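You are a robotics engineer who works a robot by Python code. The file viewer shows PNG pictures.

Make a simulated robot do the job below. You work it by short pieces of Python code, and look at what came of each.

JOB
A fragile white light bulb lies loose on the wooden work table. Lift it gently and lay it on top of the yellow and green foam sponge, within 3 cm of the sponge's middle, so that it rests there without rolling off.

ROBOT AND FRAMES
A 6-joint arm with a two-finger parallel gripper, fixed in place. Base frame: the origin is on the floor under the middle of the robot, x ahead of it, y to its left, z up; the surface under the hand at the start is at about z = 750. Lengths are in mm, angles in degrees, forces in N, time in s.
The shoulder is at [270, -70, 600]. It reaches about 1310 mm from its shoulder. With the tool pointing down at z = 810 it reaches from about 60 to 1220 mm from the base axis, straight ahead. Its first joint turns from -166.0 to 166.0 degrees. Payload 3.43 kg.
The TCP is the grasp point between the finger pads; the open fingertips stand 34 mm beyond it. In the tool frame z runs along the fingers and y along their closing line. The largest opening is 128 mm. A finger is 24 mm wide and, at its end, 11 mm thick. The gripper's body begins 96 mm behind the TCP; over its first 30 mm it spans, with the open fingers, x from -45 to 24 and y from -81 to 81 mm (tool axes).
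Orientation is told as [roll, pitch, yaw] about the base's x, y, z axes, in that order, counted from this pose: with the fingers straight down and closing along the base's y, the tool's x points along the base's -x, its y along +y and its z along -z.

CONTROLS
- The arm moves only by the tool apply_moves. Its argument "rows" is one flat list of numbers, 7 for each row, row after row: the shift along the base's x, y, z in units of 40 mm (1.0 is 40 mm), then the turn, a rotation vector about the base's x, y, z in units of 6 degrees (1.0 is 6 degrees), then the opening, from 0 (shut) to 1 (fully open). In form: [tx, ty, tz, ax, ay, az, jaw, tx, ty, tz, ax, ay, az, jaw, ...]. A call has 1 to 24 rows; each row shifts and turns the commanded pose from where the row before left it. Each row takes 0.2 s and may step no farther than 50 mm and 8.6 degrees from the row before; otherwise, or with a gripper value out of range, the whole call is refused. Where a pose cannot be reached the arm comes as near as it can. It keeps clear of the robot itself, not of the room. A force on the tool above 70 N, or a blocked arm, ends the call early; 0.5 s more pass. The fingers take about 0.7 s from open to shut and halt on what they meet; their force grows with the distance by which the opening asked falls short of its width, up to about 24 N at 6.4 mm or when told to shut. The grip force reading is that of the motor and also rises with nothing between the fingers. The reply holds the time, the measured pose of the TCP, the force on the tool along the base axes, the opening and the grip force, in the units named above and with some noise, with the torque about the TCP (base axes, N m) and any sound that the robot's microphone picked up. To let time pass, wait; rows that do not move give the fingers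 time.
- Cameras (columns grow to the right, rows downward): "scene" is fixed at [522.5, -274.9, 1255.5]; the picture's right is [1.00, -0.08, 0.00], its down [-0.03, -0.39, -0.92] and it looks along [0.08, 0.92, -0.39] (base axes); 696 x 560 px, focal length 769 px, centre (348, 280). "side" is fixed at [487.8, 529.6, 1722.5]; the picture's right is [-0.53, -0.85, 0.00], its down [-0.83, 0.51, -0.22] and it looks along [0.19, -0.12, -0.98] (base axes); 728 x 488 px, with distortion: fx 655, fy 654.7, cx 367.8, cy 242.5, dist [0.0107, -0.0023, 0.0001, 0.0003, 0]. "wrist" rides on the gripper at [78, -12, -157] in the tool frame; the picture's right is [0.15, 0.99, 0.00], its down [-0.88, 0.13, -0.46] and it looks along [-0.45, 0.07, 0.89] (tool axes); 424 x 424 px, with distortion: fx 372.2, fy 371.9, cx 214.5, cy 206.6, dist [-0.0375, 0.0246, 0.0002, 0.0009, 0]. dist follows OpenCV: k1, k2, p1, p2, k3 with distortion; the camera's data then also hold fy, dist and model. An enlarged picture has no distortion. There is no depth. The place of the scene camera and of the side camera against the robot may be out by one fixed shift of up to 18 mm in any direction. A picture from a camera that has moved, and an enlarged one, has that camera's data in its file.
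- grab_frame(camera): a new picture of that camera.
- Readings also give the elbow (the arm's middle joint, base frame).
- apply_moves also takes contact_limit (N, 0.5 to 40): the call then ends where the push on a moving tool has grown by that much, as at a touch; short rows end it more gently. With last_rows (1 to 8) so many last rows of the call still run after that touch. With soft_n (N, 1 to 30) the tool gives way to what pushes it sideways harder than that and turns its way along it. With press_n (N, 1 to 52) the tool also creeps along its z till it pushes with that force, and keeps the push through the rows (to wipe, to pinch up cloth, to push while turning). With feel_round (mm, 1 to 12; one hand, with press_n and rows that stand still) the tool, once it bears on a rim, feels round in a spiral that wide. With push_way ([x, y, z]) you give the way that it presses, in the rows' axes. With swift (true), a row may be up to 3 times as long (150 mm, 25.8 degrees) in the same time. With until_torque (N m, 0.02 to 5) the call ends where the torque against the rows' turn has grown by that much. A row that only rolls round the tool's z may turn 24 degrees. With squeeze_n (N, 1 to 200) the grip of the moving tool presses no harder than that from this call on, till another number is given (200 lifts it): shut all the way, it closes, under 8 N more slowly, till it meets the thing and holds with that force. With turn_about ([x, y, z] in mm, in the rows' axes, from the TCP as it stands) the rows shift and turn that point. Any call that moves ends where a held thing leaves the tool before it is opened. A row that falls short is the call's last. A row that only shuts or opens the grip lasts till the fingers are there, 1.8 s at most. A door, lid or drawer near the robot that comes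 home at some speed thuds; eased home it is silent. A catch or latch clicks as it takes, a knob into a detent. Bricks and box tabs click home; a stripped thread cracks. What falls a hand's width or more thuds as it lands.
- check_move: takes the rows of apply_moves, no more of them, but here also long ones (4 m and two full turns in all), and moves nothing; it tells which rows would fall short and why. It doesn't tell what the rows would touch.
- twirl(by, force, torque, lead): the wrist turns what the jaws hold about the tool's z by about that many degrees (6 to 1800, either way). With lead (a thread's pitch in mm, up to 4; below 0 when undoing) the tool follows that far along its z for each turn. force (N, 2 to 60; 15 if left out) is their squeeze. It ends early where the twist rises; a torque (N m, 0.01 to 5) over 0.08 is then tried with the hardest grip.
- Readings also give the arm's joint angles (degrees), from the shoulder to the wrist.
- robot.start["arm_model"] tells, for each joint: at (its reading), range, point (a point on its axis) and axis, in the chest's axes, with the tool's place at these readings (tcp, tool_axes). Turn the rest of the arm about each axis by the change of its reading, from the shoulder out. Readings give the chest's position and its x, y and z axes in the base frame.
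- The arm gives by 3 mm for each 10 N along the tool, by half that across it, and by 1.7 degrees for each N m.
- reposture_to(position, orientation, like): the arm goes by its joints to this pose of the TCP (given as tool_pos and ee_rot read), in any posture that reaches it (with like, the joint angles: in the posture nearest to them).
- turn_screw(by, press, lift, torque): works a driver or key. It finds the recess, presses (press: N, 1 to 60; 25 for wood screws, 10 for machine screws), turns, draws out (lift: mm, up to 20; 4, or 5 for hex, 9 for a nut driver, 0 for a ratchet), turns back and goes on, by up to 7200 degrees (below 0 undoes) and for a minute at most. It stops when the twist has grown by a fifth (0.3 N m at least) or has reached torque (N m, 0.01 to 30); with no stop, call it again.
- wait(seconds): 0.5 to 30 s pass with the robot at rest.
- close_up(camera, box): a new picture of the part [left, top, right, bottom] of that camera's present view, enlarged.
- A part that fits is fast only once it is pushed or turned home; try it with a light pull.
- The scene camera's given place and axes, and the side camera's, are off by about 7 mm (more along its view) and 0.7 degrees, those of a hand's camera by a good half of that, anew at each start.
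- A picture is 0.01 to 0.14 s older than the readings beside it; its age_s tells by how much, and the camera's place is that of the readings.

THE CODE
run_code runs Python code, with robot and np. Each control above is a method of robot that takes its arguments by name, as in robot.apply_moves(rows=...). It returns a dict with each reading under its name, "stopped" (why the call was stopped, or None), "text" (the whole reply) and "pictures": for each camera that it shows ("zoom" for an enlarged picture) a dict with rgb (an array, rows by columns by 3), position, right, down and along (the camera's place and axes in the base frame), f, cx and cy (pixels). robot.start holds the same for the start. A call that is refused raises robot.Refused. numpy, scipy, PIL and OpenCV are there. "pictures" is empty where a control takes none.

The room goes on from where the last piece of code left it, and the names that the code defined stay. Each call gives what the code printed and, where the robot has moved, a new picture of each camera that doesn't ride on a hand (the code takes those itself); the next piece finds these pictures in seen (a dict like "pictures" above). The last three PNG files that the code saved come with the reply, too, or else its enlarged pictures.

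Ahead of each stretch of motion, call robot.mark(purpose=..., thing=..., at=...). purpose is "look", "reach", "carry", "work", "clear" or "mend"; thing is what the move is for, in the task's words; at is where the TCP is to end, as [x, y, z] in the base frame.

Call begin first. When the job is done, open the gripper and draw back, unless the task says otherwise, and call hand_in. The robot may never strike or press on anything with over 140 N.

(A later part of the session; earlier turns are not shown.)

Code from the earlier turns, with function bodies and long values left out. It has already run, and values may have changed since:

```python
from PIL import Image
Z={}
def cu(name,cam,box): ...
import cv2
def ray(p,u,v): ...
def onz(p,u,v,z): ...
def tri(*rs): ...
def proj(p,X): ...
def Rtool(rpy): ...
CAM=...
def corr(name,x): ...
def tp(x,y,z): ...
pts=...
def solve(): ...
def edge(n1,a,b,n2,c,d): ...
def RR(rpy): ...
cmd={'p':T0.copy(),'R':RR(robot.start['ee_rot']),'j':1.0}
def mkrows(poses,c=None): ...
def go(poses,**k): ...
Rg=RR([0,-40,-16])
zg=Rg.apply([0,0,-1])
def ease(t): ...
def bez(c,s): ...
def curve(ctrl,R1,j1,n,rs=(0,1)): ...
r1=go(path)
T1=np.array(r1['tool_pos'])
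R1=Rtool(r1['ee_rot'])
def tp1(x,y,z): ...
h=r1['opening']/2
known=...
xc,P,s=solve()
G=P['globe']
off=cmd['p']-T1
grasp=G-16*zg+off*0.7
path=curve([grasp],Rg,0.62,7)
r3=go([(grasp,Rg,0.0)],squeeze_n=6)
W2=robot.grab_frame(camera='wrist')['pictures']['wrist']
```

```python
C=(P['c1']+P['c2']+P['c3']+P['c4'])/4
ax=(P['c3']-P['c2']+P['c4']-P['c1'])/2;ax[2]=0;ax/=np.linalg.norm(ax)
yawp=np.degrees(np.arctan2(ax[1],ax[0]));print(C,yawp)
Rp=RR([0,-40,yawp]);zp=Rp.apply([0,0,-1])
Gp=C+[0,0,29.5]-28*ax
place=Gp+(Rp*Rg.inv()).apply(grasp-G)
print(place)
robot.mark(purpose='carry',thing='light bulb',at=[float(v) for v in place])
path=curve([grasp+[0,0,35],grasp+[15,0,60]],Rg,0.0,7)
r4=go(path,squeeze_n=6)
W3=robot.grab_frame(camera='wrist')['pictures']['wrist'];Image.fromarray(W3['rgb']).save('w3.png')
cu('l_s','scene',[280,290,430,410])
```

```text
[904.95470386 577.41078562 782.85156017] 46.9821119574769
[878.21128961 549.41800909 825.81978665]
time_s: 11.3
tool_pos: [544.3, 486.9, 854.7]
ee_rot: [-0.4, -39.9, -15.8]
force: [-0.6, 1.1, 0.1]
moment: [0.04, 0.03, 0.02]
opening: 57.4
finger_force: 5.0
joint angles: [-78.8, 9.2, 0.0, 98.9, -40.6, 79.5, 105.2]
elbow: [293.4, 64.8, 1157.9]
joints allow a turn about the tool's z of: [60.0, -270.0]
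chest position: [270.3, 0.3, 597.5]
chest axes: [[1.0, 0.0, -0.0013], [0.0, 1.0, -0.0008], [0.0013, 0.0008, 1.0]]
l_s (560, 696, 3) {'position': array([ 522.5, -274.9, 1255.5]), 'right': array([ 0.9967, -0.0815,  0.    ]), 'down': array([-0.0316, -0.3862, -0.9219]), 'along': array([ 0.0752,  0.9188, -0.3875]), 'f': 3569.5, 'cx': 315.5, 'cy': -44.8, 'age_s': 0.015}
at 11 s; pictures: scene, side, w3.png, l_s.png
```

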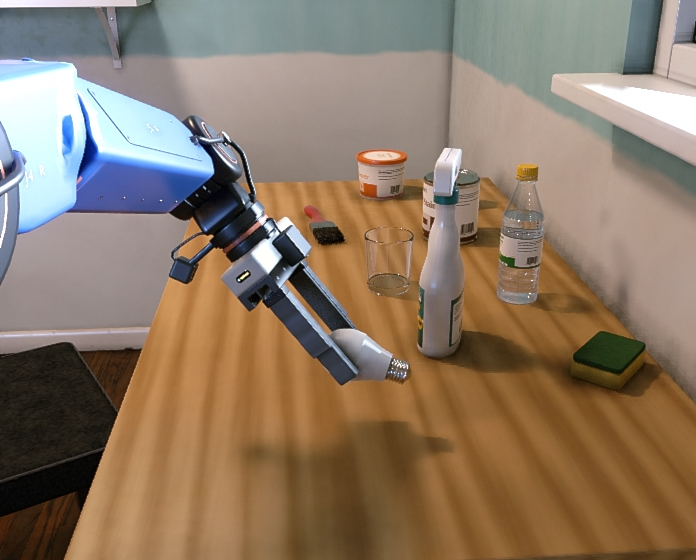

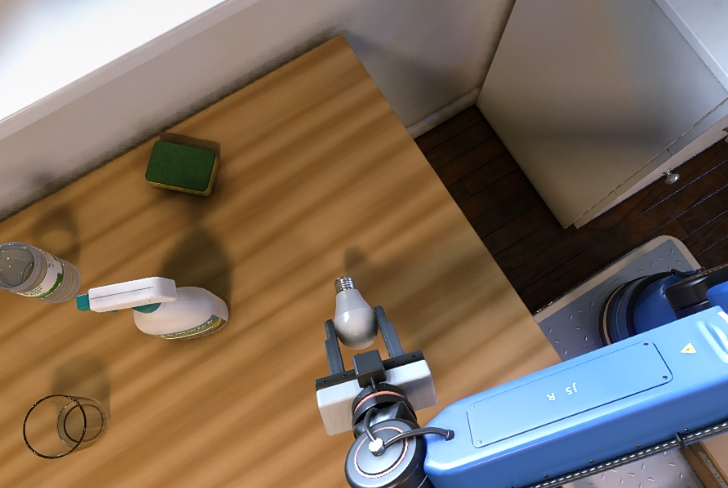

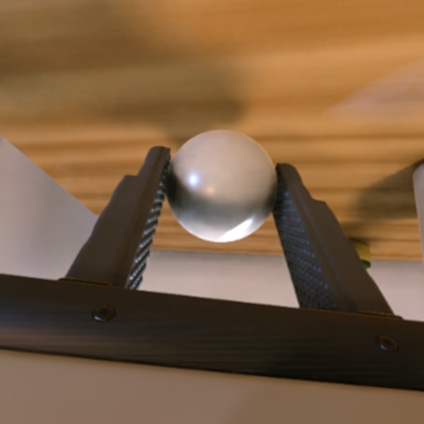

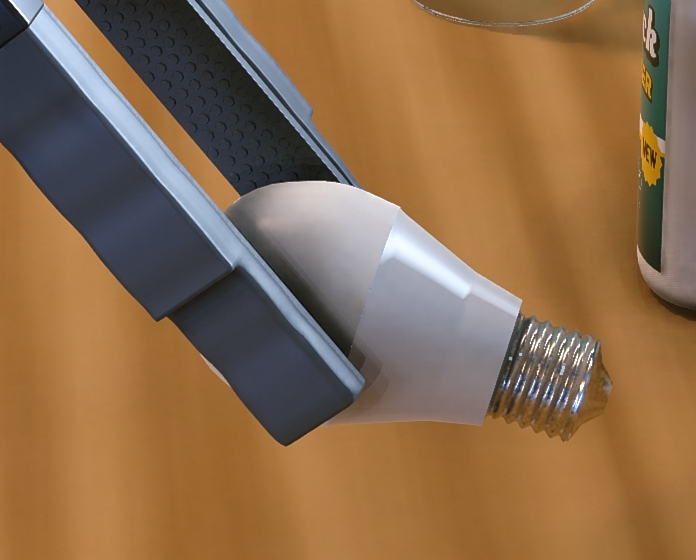

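```python
hover=place+[0,0,20]
path=curve([np.array([640,480,885.]),hover+[-45,-35,30],hover],Rp,0.0,20,rs=(0,.93))
rows=np.array(mkrows(path)).reshape(-1,7)
print((np.linalg.norm(rows[:,:3],axis=1)*40).round(),(np.linalg.norm(rows[:,3:6],axis=1)*6).round(1))
print('max y of body near bottle',max([(q+Q.apply([x,81,z]))[1] for q,Q,j in path for x in (-24,45) for z in (0,96,170) if (q+Q.apply([x,81,z]))[0]<740]))
print('max wrist x',max((q+Q.apply([0,0,251]))[0] for q,Q,j in path))
ck=robot.check_move(rows=mkrows(path))['text'];print(ck)
if 'every row is in reach' in ck:
    r5=go(path,squeeze_n=6)
    W4=robot.grab_frame(camera='wrist')['pictures']['wrist'];Image.fromarray(W4['rgb']).save('w4.png')
    cu('p_s','scene',[535,280,675,400])
    cu('p_d','side',[125,115,265,225])
```

```text
[ 2.  6. 10. 14. 18. 21. 23. 25. 27. 27. 27. 27. 25. 23. 21. 18. 14. 10.
  6.  2.] [0.4 1.2 2.  2.8 3.5 4.  4.5 4.9 5.2 5.3 5.3 5.2 4.9 4.5 4.  3.5 1.7 0.
 0.  0. ]
max y of body near bottle 597.9384812225736
max wrist x 768.1410518668724
every row is in reach
time_s: 15.6
tool_pos: [877.2, 550.3, 847.2]
ee_rot: [0.1, -40.1, 47.0]
force: [-0.3, 0.3, -1.0]
moment: [-0.04, 0.04, -0.02]
opening: 57.4
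finger_force: 5.2
joint angles: [-45.3, 18.4, 0.0, 87.1, 1.7, 34.4, -2.7]
elbow: [430.0, 87.9, 1132.5]
joints allow a turn about the tool's z of: [170.0, -170.0]
chest position: [270.6, 0.3, 597.4]
chest axes: [[1.0, -0.0001, -0.0018], [0.0001, 1.0, -0.0009], [0.0018, 0.0009, 1.0]]
p_s (560, 696, 3) {'position': array([ 522.5, -274.9, 1255.5]), 'right': array([ 0.9967, -0.0815,  0.    ]), 'down': array([-0.0316, -0.3862, -0.9219]), 'along': array([ 0.0752,  0.9188, -0.3875]), 'f': 3590.0, 'cx': -851.3, 'cy': 0.0, 'age_s': 0.03}
p_d (485, 728, 3) {'position': array([ 487.8,  529.6, 1722.5]), 'right': array([-0.5272, -0.8498,  0.    ]), 'down': array([-0.8288,  0.5142, -0.2206]), 'along': array([ 0.1875, -0.1163, -0.9754]), 'f': 2891.5, 'cx': 1126.1, 'cy': 562.7, 'age_s': 0.025}
at 16 s; pictures: scene, side, w4.png, p_s.png, p_d.png
```

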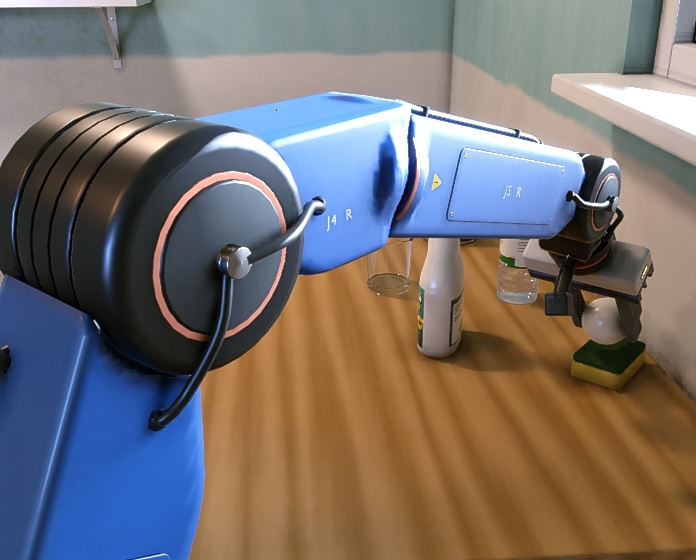

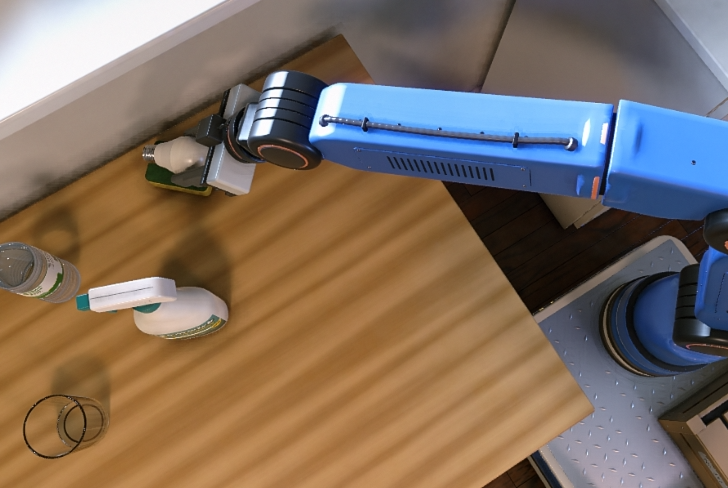

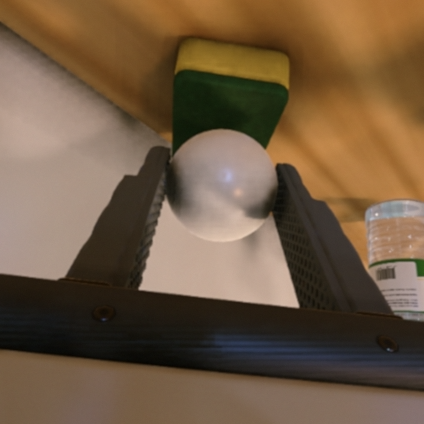

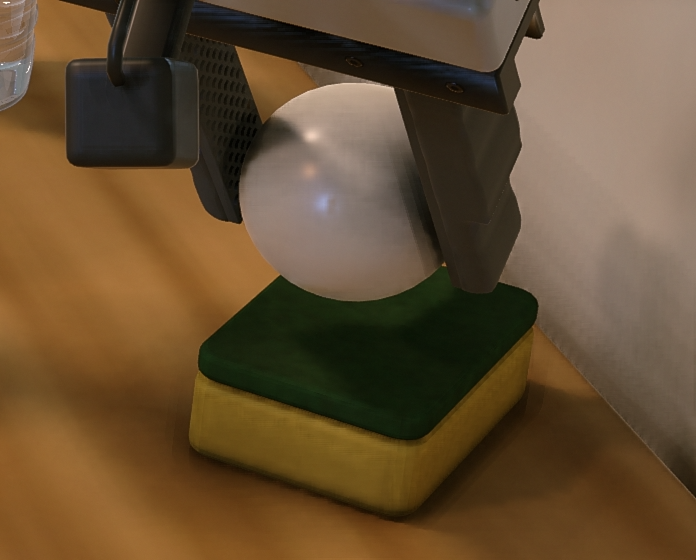

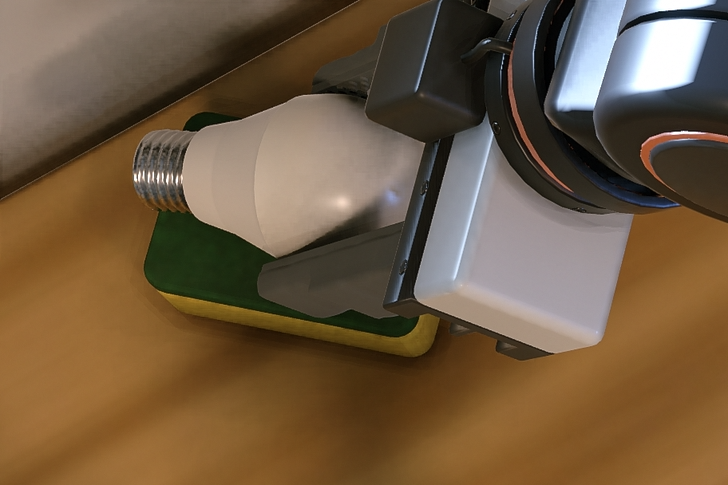

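```python
cu('s_w','wrist',[150,20,310,180])
CAM.update(s_w=2,p_s=0,p_d=1)
im=Z['s_w']['rgb'].copy();p=corr('s_w',xc)
for dz in (0,-32):
    q=np.array([proj(p,P[k]+[0,0,dz]) for k in ('c1','c2','c3','c4')]).round().astype(np.int32)
    cv2.polylines(im,[q],True,(255,0,0),1)
Image.fromarray(im).resize((848,848)).save('ov.png')
T5=np.array(r5['tool_pos']);R5=Rtool(r5['ee_rot']);T3=np.array(r3['tool_pos']);R3=Rtool(r3['ee_rot'])
Gt=R3.T@(G-T3);tipt=R3.T@(P['tip']-T3)
Gn=T5+R5@Gt;tn=T5+R5@tipt
print('pred globe',Gn,'tip',tn)
print('scene globe px',proj(corr('p_s',xc),Gn),'side globe px',proj(corr('p_d',xc),Gn),'tip px',proj(corr('p_d',xc),tn))
lat=np.array([-ax[1],ax[0],0])
for nm,X in (('globe',Gn),('tip',tn)): print(nm,'along',(X-C)@ax,'lat',(X-C)@lat,'up',X[2]-C[2])
```

```text
s_w (424, 424, 3) {'position': array([777.5, 425.1, 916.9]), 'right': array([-0.8   ,  0.5926, -0.0938]), 'down': array([0.1645, 0.367 , 0.9156]), 'along': array([ 0.577 ,  0.717 , -0.3911]), 'f': 974.9, 'cx': 171.2, 'cy': 493.7, 'age_s': 0.034}
pred globe [885.699942   558.59093655 832.44252724] tip [935.23519528 613.21716943 813.88610189]
scene globe px [353.13999971 194.9012111 ] side globe px [339.39162117 188.62056899] tip px [135.78086491 169.95533247]
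globe along -26.896070285246633 lat 1.2385381188514606 up 49.59096707067056
tip along 46.83766455088195 lat 2.2887686262723324 up 31.03454172523891
at 16 s; pictures: s_w.png, ov.png
```

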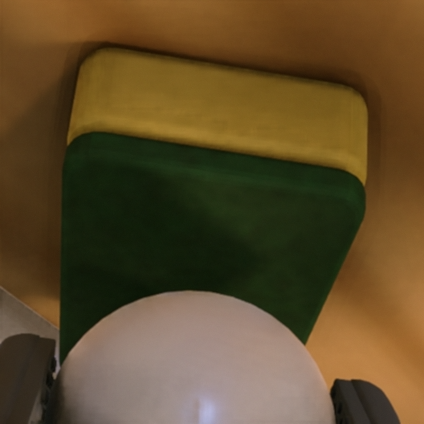

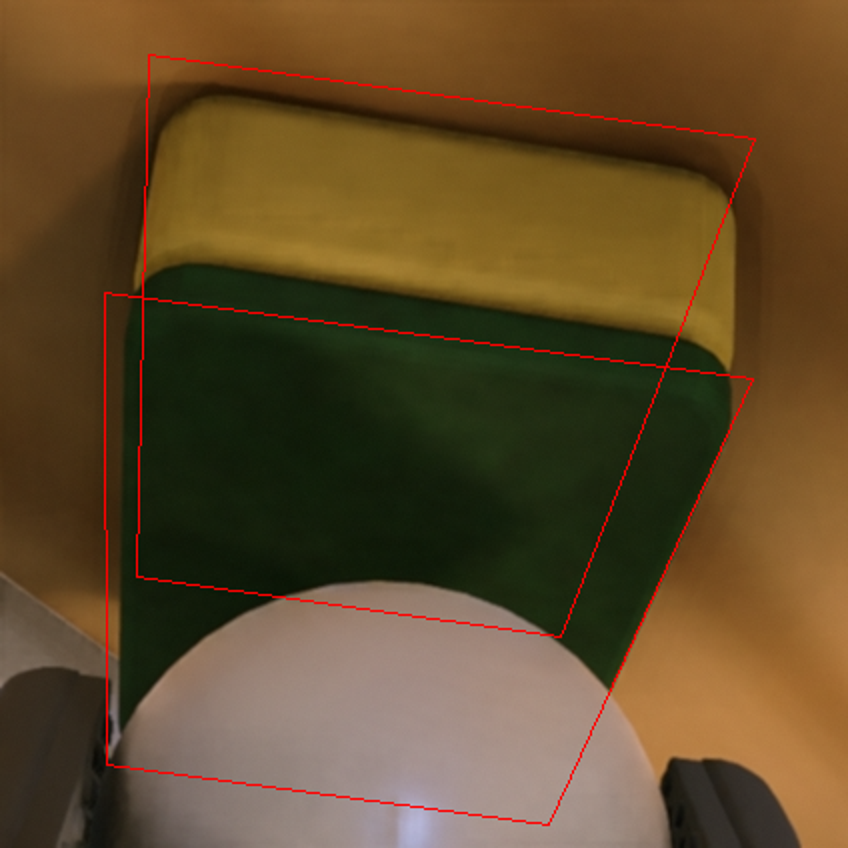

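```python
steps=[3,4,3.5,2.5,1.5]+[0.9]*11
dz=np.cumsum(steps);p0=cmd['p'].copy()
shift=-1.0*ax-0.5*lat
path=[(p0+shift*min(1,d/13)-[0,0,d],Rp,0.0) for d in dz]
r6=go(path,squeeze_n=6,contact_limit=1.5)
print(r6['stopped'])
cu('q_s','scene',[545,290,665,400])
cu('q_d','side',[125,115,265,225])
cu('q_w','wrist',[130,40,320,230])
```

```text
time_s: 19.4
tool_pos: [877.1, 547.6, 825.0]
ee_rot: [-0.1, -40.3, 47.0]
force: [0.7, -0.1, 0.1]
moment: [0.02, -0.04, -0.03]
opening: 57.4
finger_force: 5.3
joint angles: [-45.3, 18.5, 0.0, 89.6, 1.8, 31.7, -2.8]
elbow: [428.3, 90.5, 1127.3]
joints allow a turn about the tool's z of: [170.0, -170.0]
chest position: [270.5, 0.2, 597.5]
chest axes: [[1.0, 0.0, -0.0016], [0.0, 1.0, -0.0007], [0.0016, 0.0007, 1.0]]
stopped in row 16: the force on the tool changed by as much as was asked; the commanded pose now lies on the row's line, as far along as the tool got
stopped in row 16: the force on the tool changed by as much as was asked; the commanded pose now lies on the row's line, as far along as the tool got
q_s (560, 696, 3) {'position': array([ 522.5, -274.9, 1255.5]), 'right': array([ 0.9967, -0.0815,  0.    ]), 'down': array([-0.0316, -0.3862, -0.9219]), 'along': array([ 0.0752,  0.9188, -0.3875]), 'f': 3916.4, 'cx': -960.4, 'cy': -50.9, 'age_s': 0.033}
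q_d (485, 728, 3) {'position': array([ 487.8,  529.6, 1722.5]), 'right': array([-0.5272, -0.8498,  0.    ]), 'down': array([-0.8288,  0.5142, -0.2206]), 'along': array([ 0.1875, -0.1163, -0.9754]), 'f': 2891.5, 'cx': 1126.1, 'cy': 562.7, 'age_s': 0.028}
q_w (424, 424, 3) {'position': array([774.3, 422.5, 894.6]), 'right': array([-0.7995,  0.593 , -0.0953]), 'down': array([0.1627, 0.3666, 0.916 ]), 'along': array([ 0.5782,  0.7168, -0.3896]), 'f': 823.1, 'cx': 188.7, 'cy': 371.9, 'age_s': 0.037}
at 19 s; pictures: scene, side, q_s.png, q_d.png, q_w.png
```

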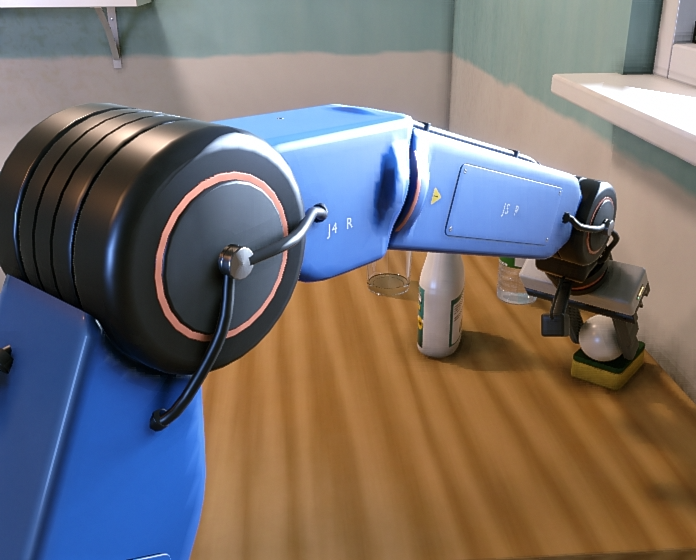

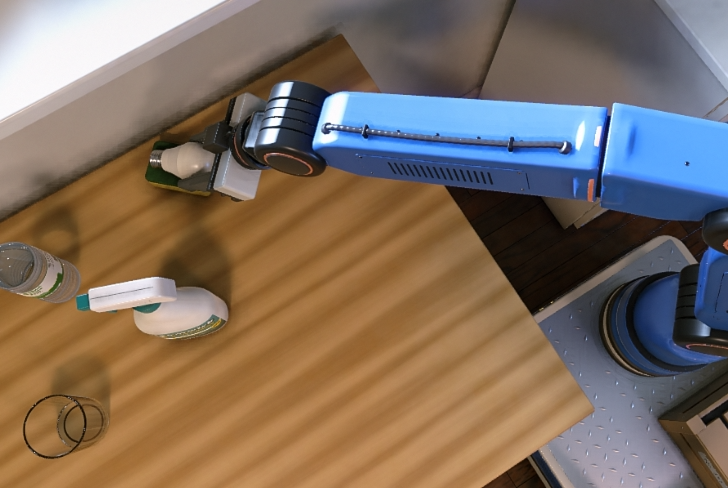

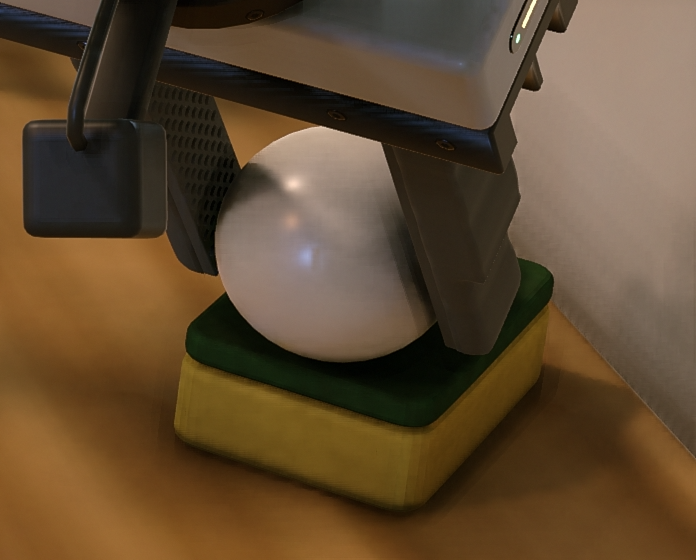

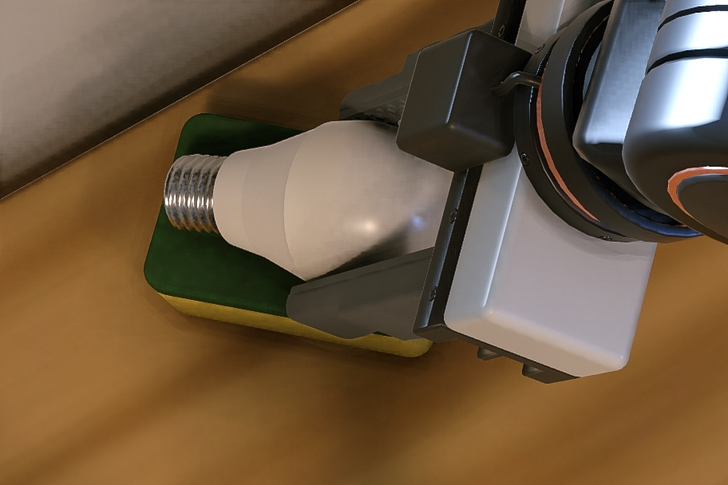

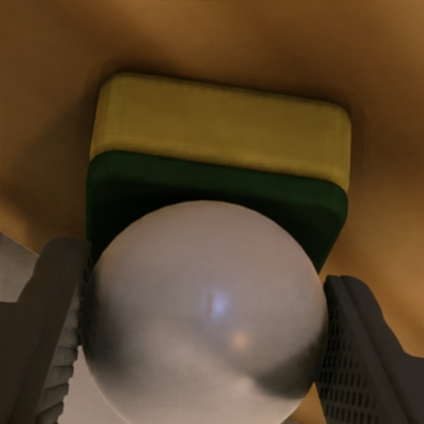

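```python
r7=robot.wait(seconds=1.0);print(r7['text'])
```

```text
time_s: 20.4
tool_pos: [875.4, 548.1, 825.0]
ee_rot: [0.0, -40.1, 46.9]
force: [0.3, -0.6, -0.6]
mean force: [-0.09, -0.3, 0.79]
moment: [0.0, 0.02, 0.0]
opening: 57.4
finger_force: 5.6
joint angles: [-45.3, 18.6, 0.0, 89.4, 1.9, 31.7, -2.9]
elbow: [427.8, 88.6, 1126.8]
chest position: [270.5, 0.2, 597.5]
chest axes: [[1.0, 0.0, -0.0016], [0.0, 1.0, -0.0007], [0.0016, 0.0007, 1.0]]
at 20 s; pictures: scene, side
```

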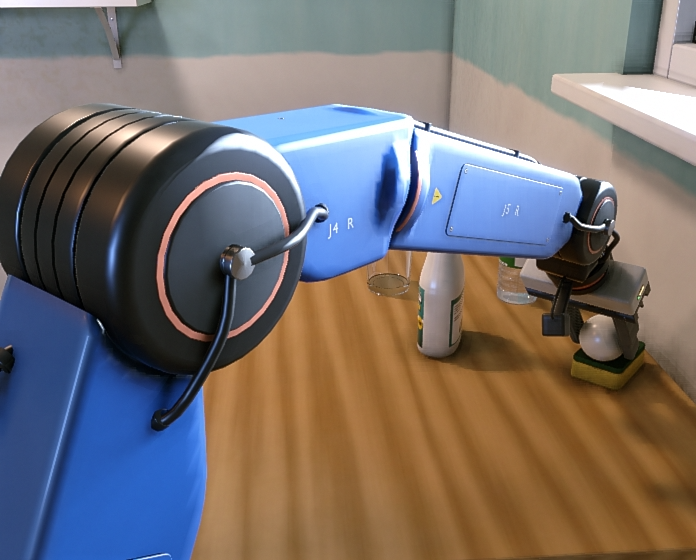

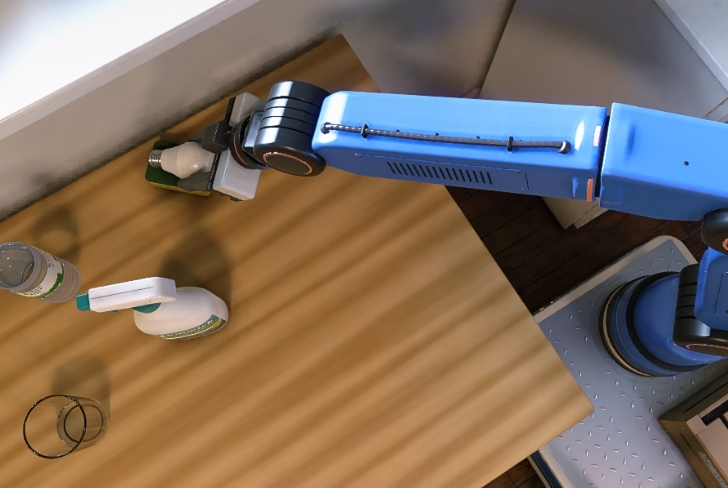

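```python
cmd['p']=np.array([876.3,548.0,824.5]);cmd['R']=Rp
back=cmd['p']-110*zp+[0,0,10]
robot.mark(purpose='clear',thing='light bulb',at=[float(v) for v in back])
r8=go([(cmd['p'],Rp,j) for j in (0.48,0.51,0.54,0.57,0.60,0.60)])
cu('o_w','wrist',[130,40,320,260])
cu('o_d','side',[125,115,265,225])
cu('o_s','scene',[545,290,665,400])
```

```text
time_s: 22.1
tool_pos: [875.0, 548.2, 825.0]
ee_rot: [0.0, -39.8, 46.9]
force: [-0.2, -0.5, -0.9]
mean force: [-0.34, -0.05, 0.23]
moment: [0.04, 0.02, -0.03]
opening: 76.5
finger_force: 0.1
joint angles: [-45.3, 18.7, 0.0, 89.3, 1.9, 32.1, -2.8]
elbow: [427.8, 88.6, 1126.8]
joints allow a turn about the tool's z of: [170.0, -170.0]
chest position: [270.5, 0.3, 597.4]
chest axes: [[1.0, 0.0, -0.0017], [0.0, 1.0, -0.0008], [0.0017, 0.0008, 1.0]]
o_w (424, 424, 3) {'position': array([776.2, 424.1, 895. ]), 'right': array([-0.7982,  0.595 , -0.0936]), 'down': array([0.1678, 0.3689, 0.9141]), 'along': array([ 0.5785,  0.714 , -0.3944]), 'f': 711.4, 'cx': 191.8, 'cy': 321.4, 'age_s': 0.03}
o_d (485, 728, 3) {'position': array([ 487.8,  529.6, 1722.5]), 'right': array([-0.5272, -0.8498,  0.    ]), 'down': array([-0.8288,  0.5142, -0.2206]), 'along': array([ 0.1875, -0.1163, -0.9754]), 'f': 2891.5, 'cx': 1126.1, 'cy': 562.7, 'age_s': 0.021}
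o_s (560, 696, 3) {'position': array([ 522.5, -274.9, 1255.5]), 'right': array([ 0.9967, -0.0815,  0.    ]), 'down': array([-0.0316, -0.3862, -0.9219]), 'along': array([ 0.0752,  0.9188, -0.3875]), 'f': 3916.4, 'cx': -960.4, 'cy': -50.9, 'age_s': 0.026}
at 22 s; pictures: scene, side, o_w.png, o_d.png, o_s.png
```

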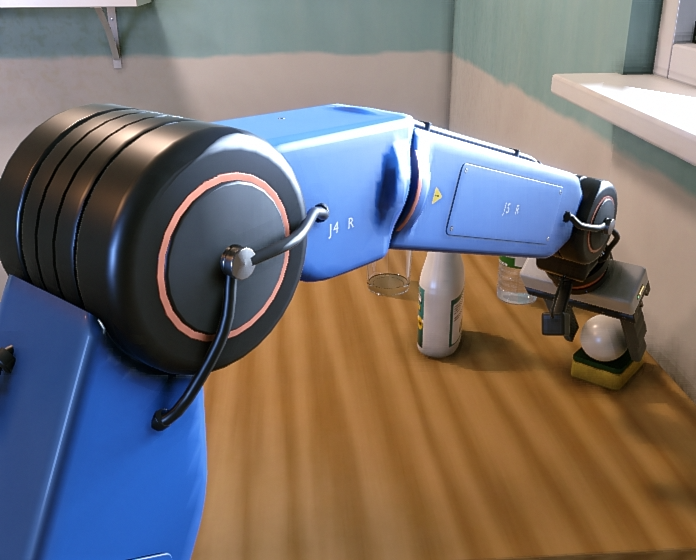

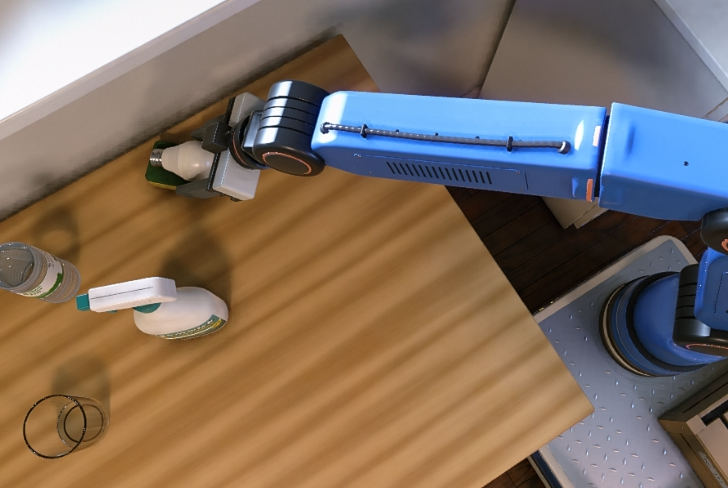

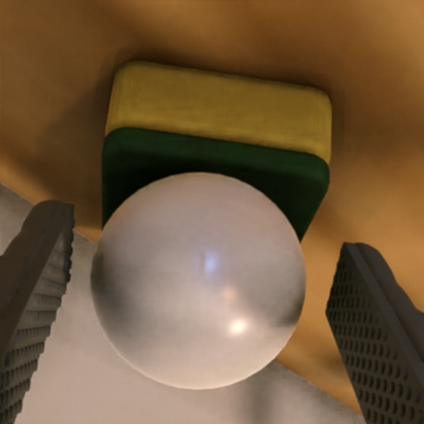

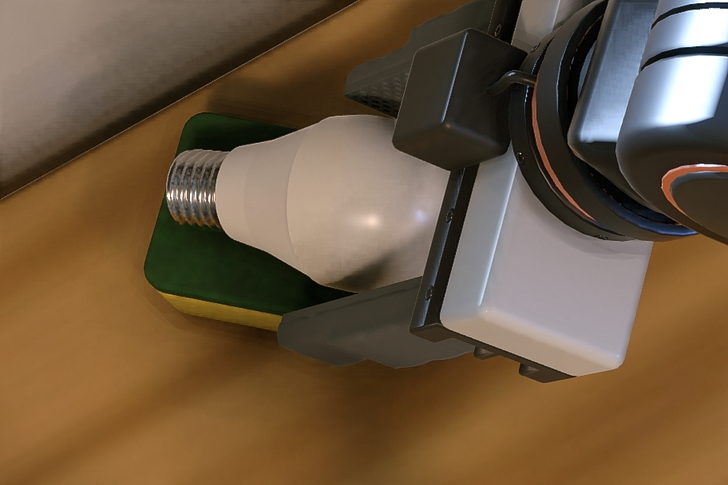

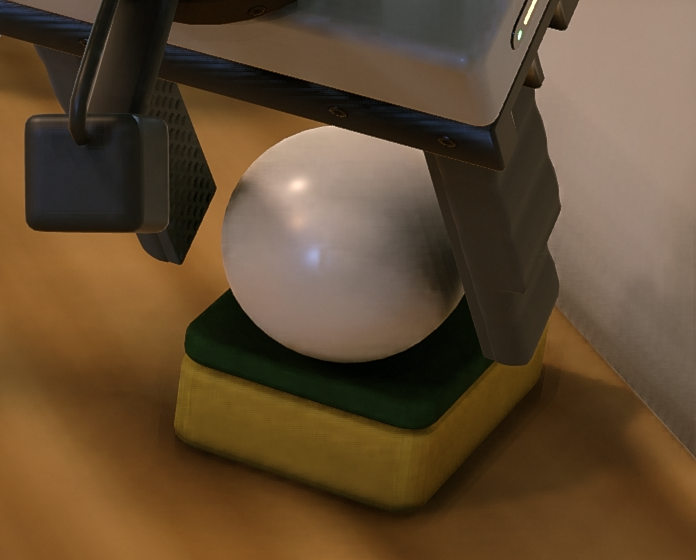

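```python
robot.wait(seconds=2.0)
cu('o_w2','wrist',[130,40,320,260])
cu('o_d2','side',[125,115,265,225])
cu('o_s2','scene',[545,290,665,400])
def shiftof(a,b,box):
    l,t,r,bm=box
    A=cv2.cvtColor(Z[a]['rgb'],cv2.COLOR_RGB2GRAY);B=cv2.cvtColor(Z[b]['rgb'],cv2.COLOR_RGB2GRAY)
    m=cv2.matchTemplate(B,A[t:bm,l:r],cv2.TM_CCOEFF_NORMED);_,v,_,loc=cv2.minMaxLoc(m);return loc[0]-l,loc[1]-t,round(v,3)
print(shiftof('o_d','o_d2',(170,140,320,260)),shiftof('o_s','o_s2',(215,220,400,350)))
```

```text
o_w2 (424, 424, 3) {'position': array([776.2, 424.1, 895. ]), 'right': array([-0.7982,  0.595 , -0.0936]), 'down': array([0.1679, 0.3689, 0.9141]), 'along': array([ 0.5785,  0.714 , -0.3944]), 'f': 711.4, 'cx': 191.8, 'cy': 321.4, 'age_s': 0.037}
o_d2 (485, 728, 3) {'position': array([ 487.8,  529.6, 1722.5]), 'right': array([-0.5272, -0.8498,  0.    ]), 'down': array([-0.8288,  0.5142, -0.2206]), 'along': array([ 0.1875, -0.1163, -0.9754]), 'f': 2891.5, 'cx': 1126.1, 'cy': 562.7, 'age_s': 0.028}
o_s2 (560, 696, 3) {'position': array([ 522.5, -274.9, 1255.5]), 'right': array([ 0.9967, -0.0815,  0.    ]), 'down': array([-0.0316, -0.3862, -0.9219]), 'along': array([ 0.0752,  0.9188, -0.3875]), 'f': 3916.4, 'cx': -960.4, 'cy': -50.9, 'age_s': 0.032}
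(0, 0, 1.0) (0, 0, 1.0)
at 24 s; pictures: scene, side, o_w2.png, o_d2.png, o_s2.png
```

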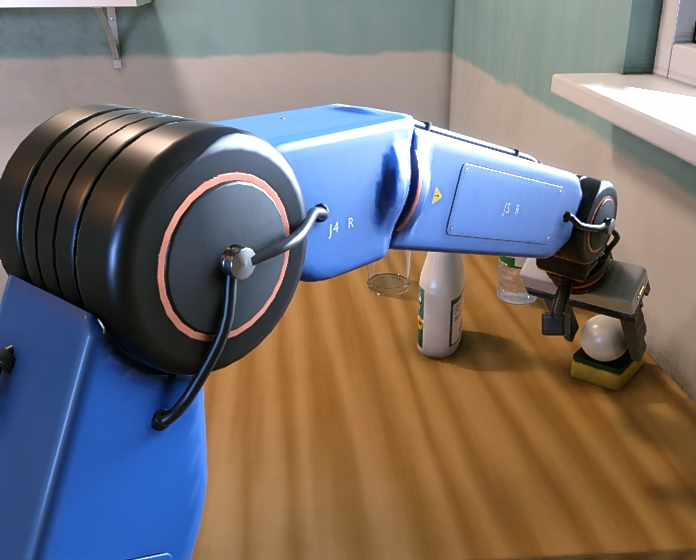

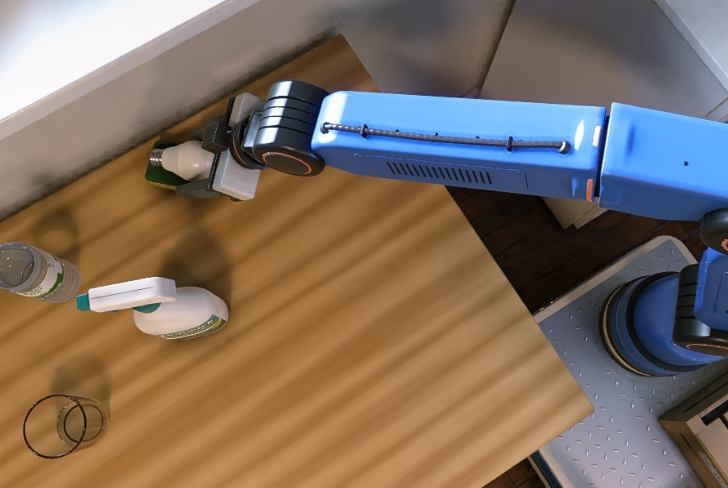

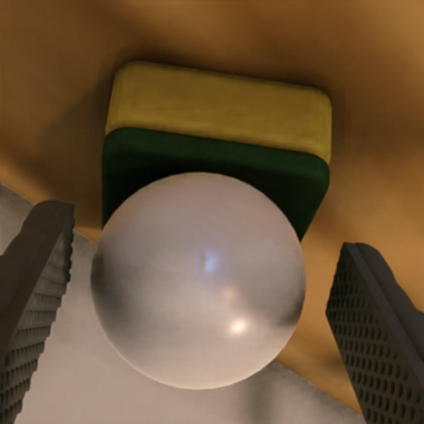

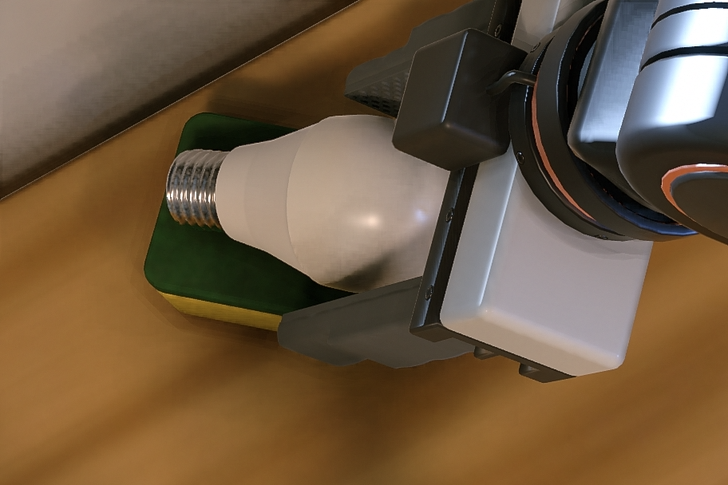

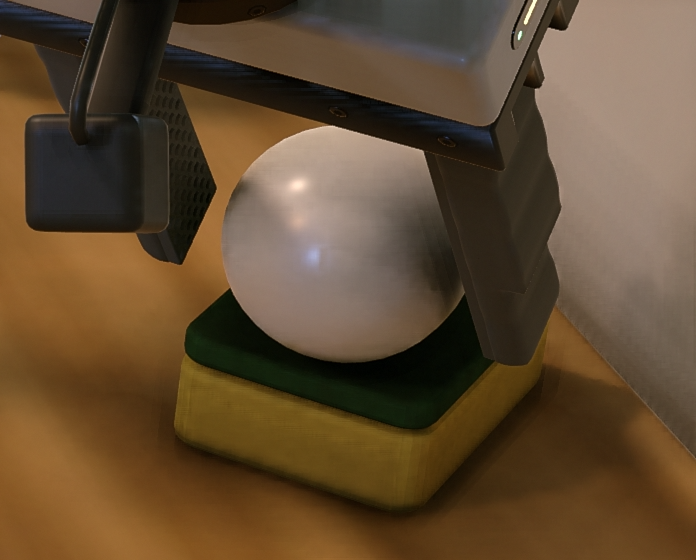

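```python
back=cmd['p']-150*zp
robot.mark(purpose='clear',thing='light bulb',at=[float(v) for v in back])
path=curve([back],Rp,1.0,10)
ck=robot.check_move(rows=mkrows(path))['text'];print(ck)
r9=go(path)
cu('e_d','side',[125,115,265,225])
cu('e_s','scene',[545,290,665,400])
cu('e_w','wrist',[150,60,290,200])
print(shiftof('o_d','e_d',(170,140,320,260)),shiftof('o_s','e_s',(215,220,400,350)))
```

```text
every row is in reach
time_s: 26.6
tool_pos: [810.7, 477.3, 940.1]
ee_rot: [0.1, -39.8, 46.8]
force: [0.2, -0.6, 0.3]
moment: [0.01, -0.01, 0.0]
opening: 126.4
finger_force: 0.1
joint angles: [-45.1, 7.4, 0.0, 91.1, 1.8, 41.5, -2.8]
elbow: [352.9, 10.9, 1162.0]
joints allow a turn about the tool's z of: [170.0, -170.0]
chest position: [270.4, 0.1, 597.5]
chest axes: [[1.0, 0.0, -0.0015], [0.0, 1.0, -0.0004], [0.0015, 0.0004, 1.0]]
e_d (485, 728, 3) {'position': array([ 487.8,  529.6, 1722.5]), 'right': array([-0.5272, -0.8498,  0.    ]), 'down': array([-0.8288,  0.5142, -0.2206]), 'along': array([ 0.1875, -0.1163, -0.9754]), 'f': 2891.5, 'cx': 1126.1, 'cy': 562.7, 'age_s': 0.046}
e_s (560, 696, 3) {'position': array([ 522.5, -274.9, 1255.5]), 'right': array([ 0.9967, -0.0815,  0.    ]), 'down': array([-0.0316, -0.3862, -0.9219]), 'along': array([ 0.0752,  0.9188, -0.3875]), 'f': 3916.4, 'cx': -960.4, 'cy': -50.9, 'age_s': 0.017}
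e_w (424, 424, 3) {'position': array([ 709.6,  353. , 1009.8]), 'right': array([-0.799 ,  0.5942, -0.0925]), 'down': array([0.1664, 0.3663, 0.9155]), 'along': array([ 0.5779,  0.716 , -0.3915]), 'f': 1118.5, 'cx': 195.5, 'cy': 443.7, 'age_s': 0.022}
(0, 0, 0.995) (0, 0, 0.929)
at 27 s; pictures: scene, side, e_d.png, e_s.png, e_w.png
```

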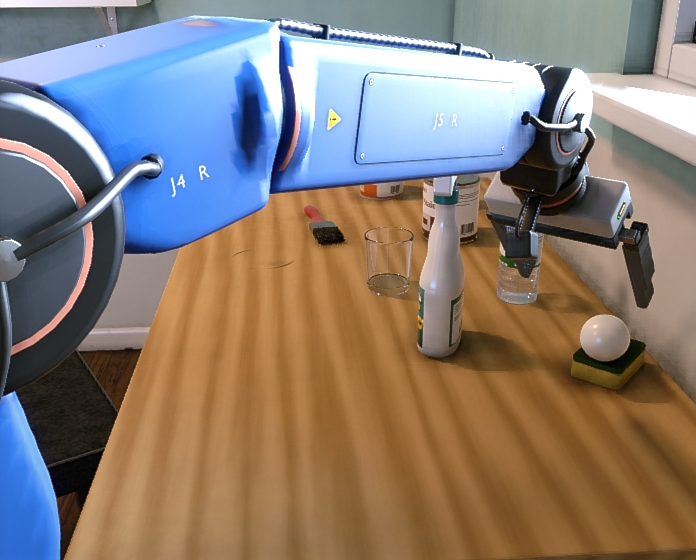

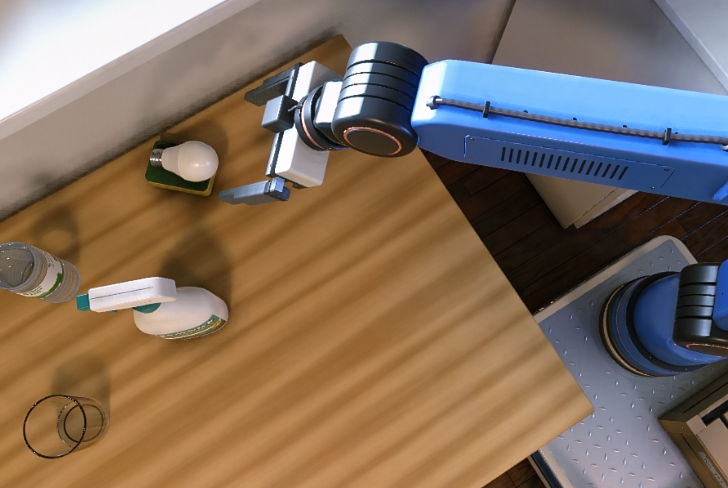

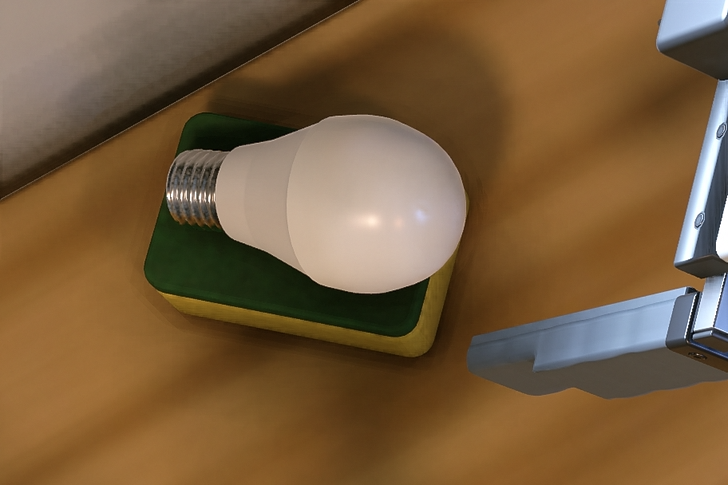

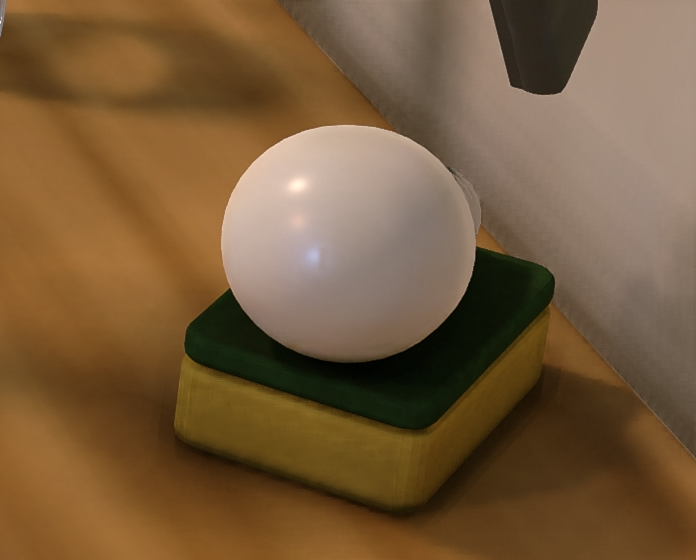

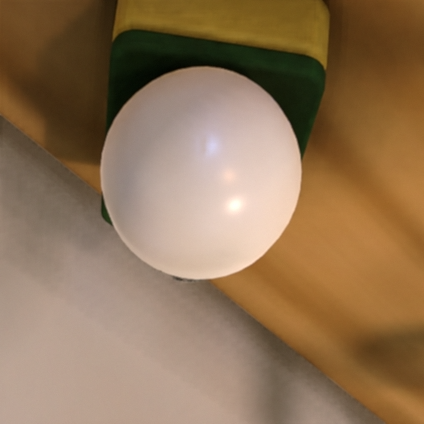

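```python
CAM.update(e_d=1,e_s=0,e_w=2)
g,e=tri(ray(corr('e_d',xc),370,204),ray(corr('e_s',xc),348,243),ray(corr('e_w',xc),201,173))
t=onz(corr('e_d',xc),165,187,g[2]-18.5)
u=(t-g)/np.linalg.norm(t-g);mid=(t+g-29.5*u)/2
for nm,X in (('globe',g),('tip',t),('middle',mid)): print(nm,X.round(1),'along %.1f lat %.1f up %.1f'%((X-C)@ax,(X-C)@lat,X[2]-C[2]))
print(e)
```

```text
globe [884.4 553.8 812.6] along -31.3 lat -1.1 up 29.7
tip [934.8 609.7 794.1] along 44.0 lat 0.2 up 11.2
middle [900.  571.1 806.9] along -8.0 lat -0.7 up 24.0
[0.6, 0.7, 1.2]
at 27 s; pictures: none, as the robot has not moved
```

Request:
hand_in()

```text
Handed in.
```

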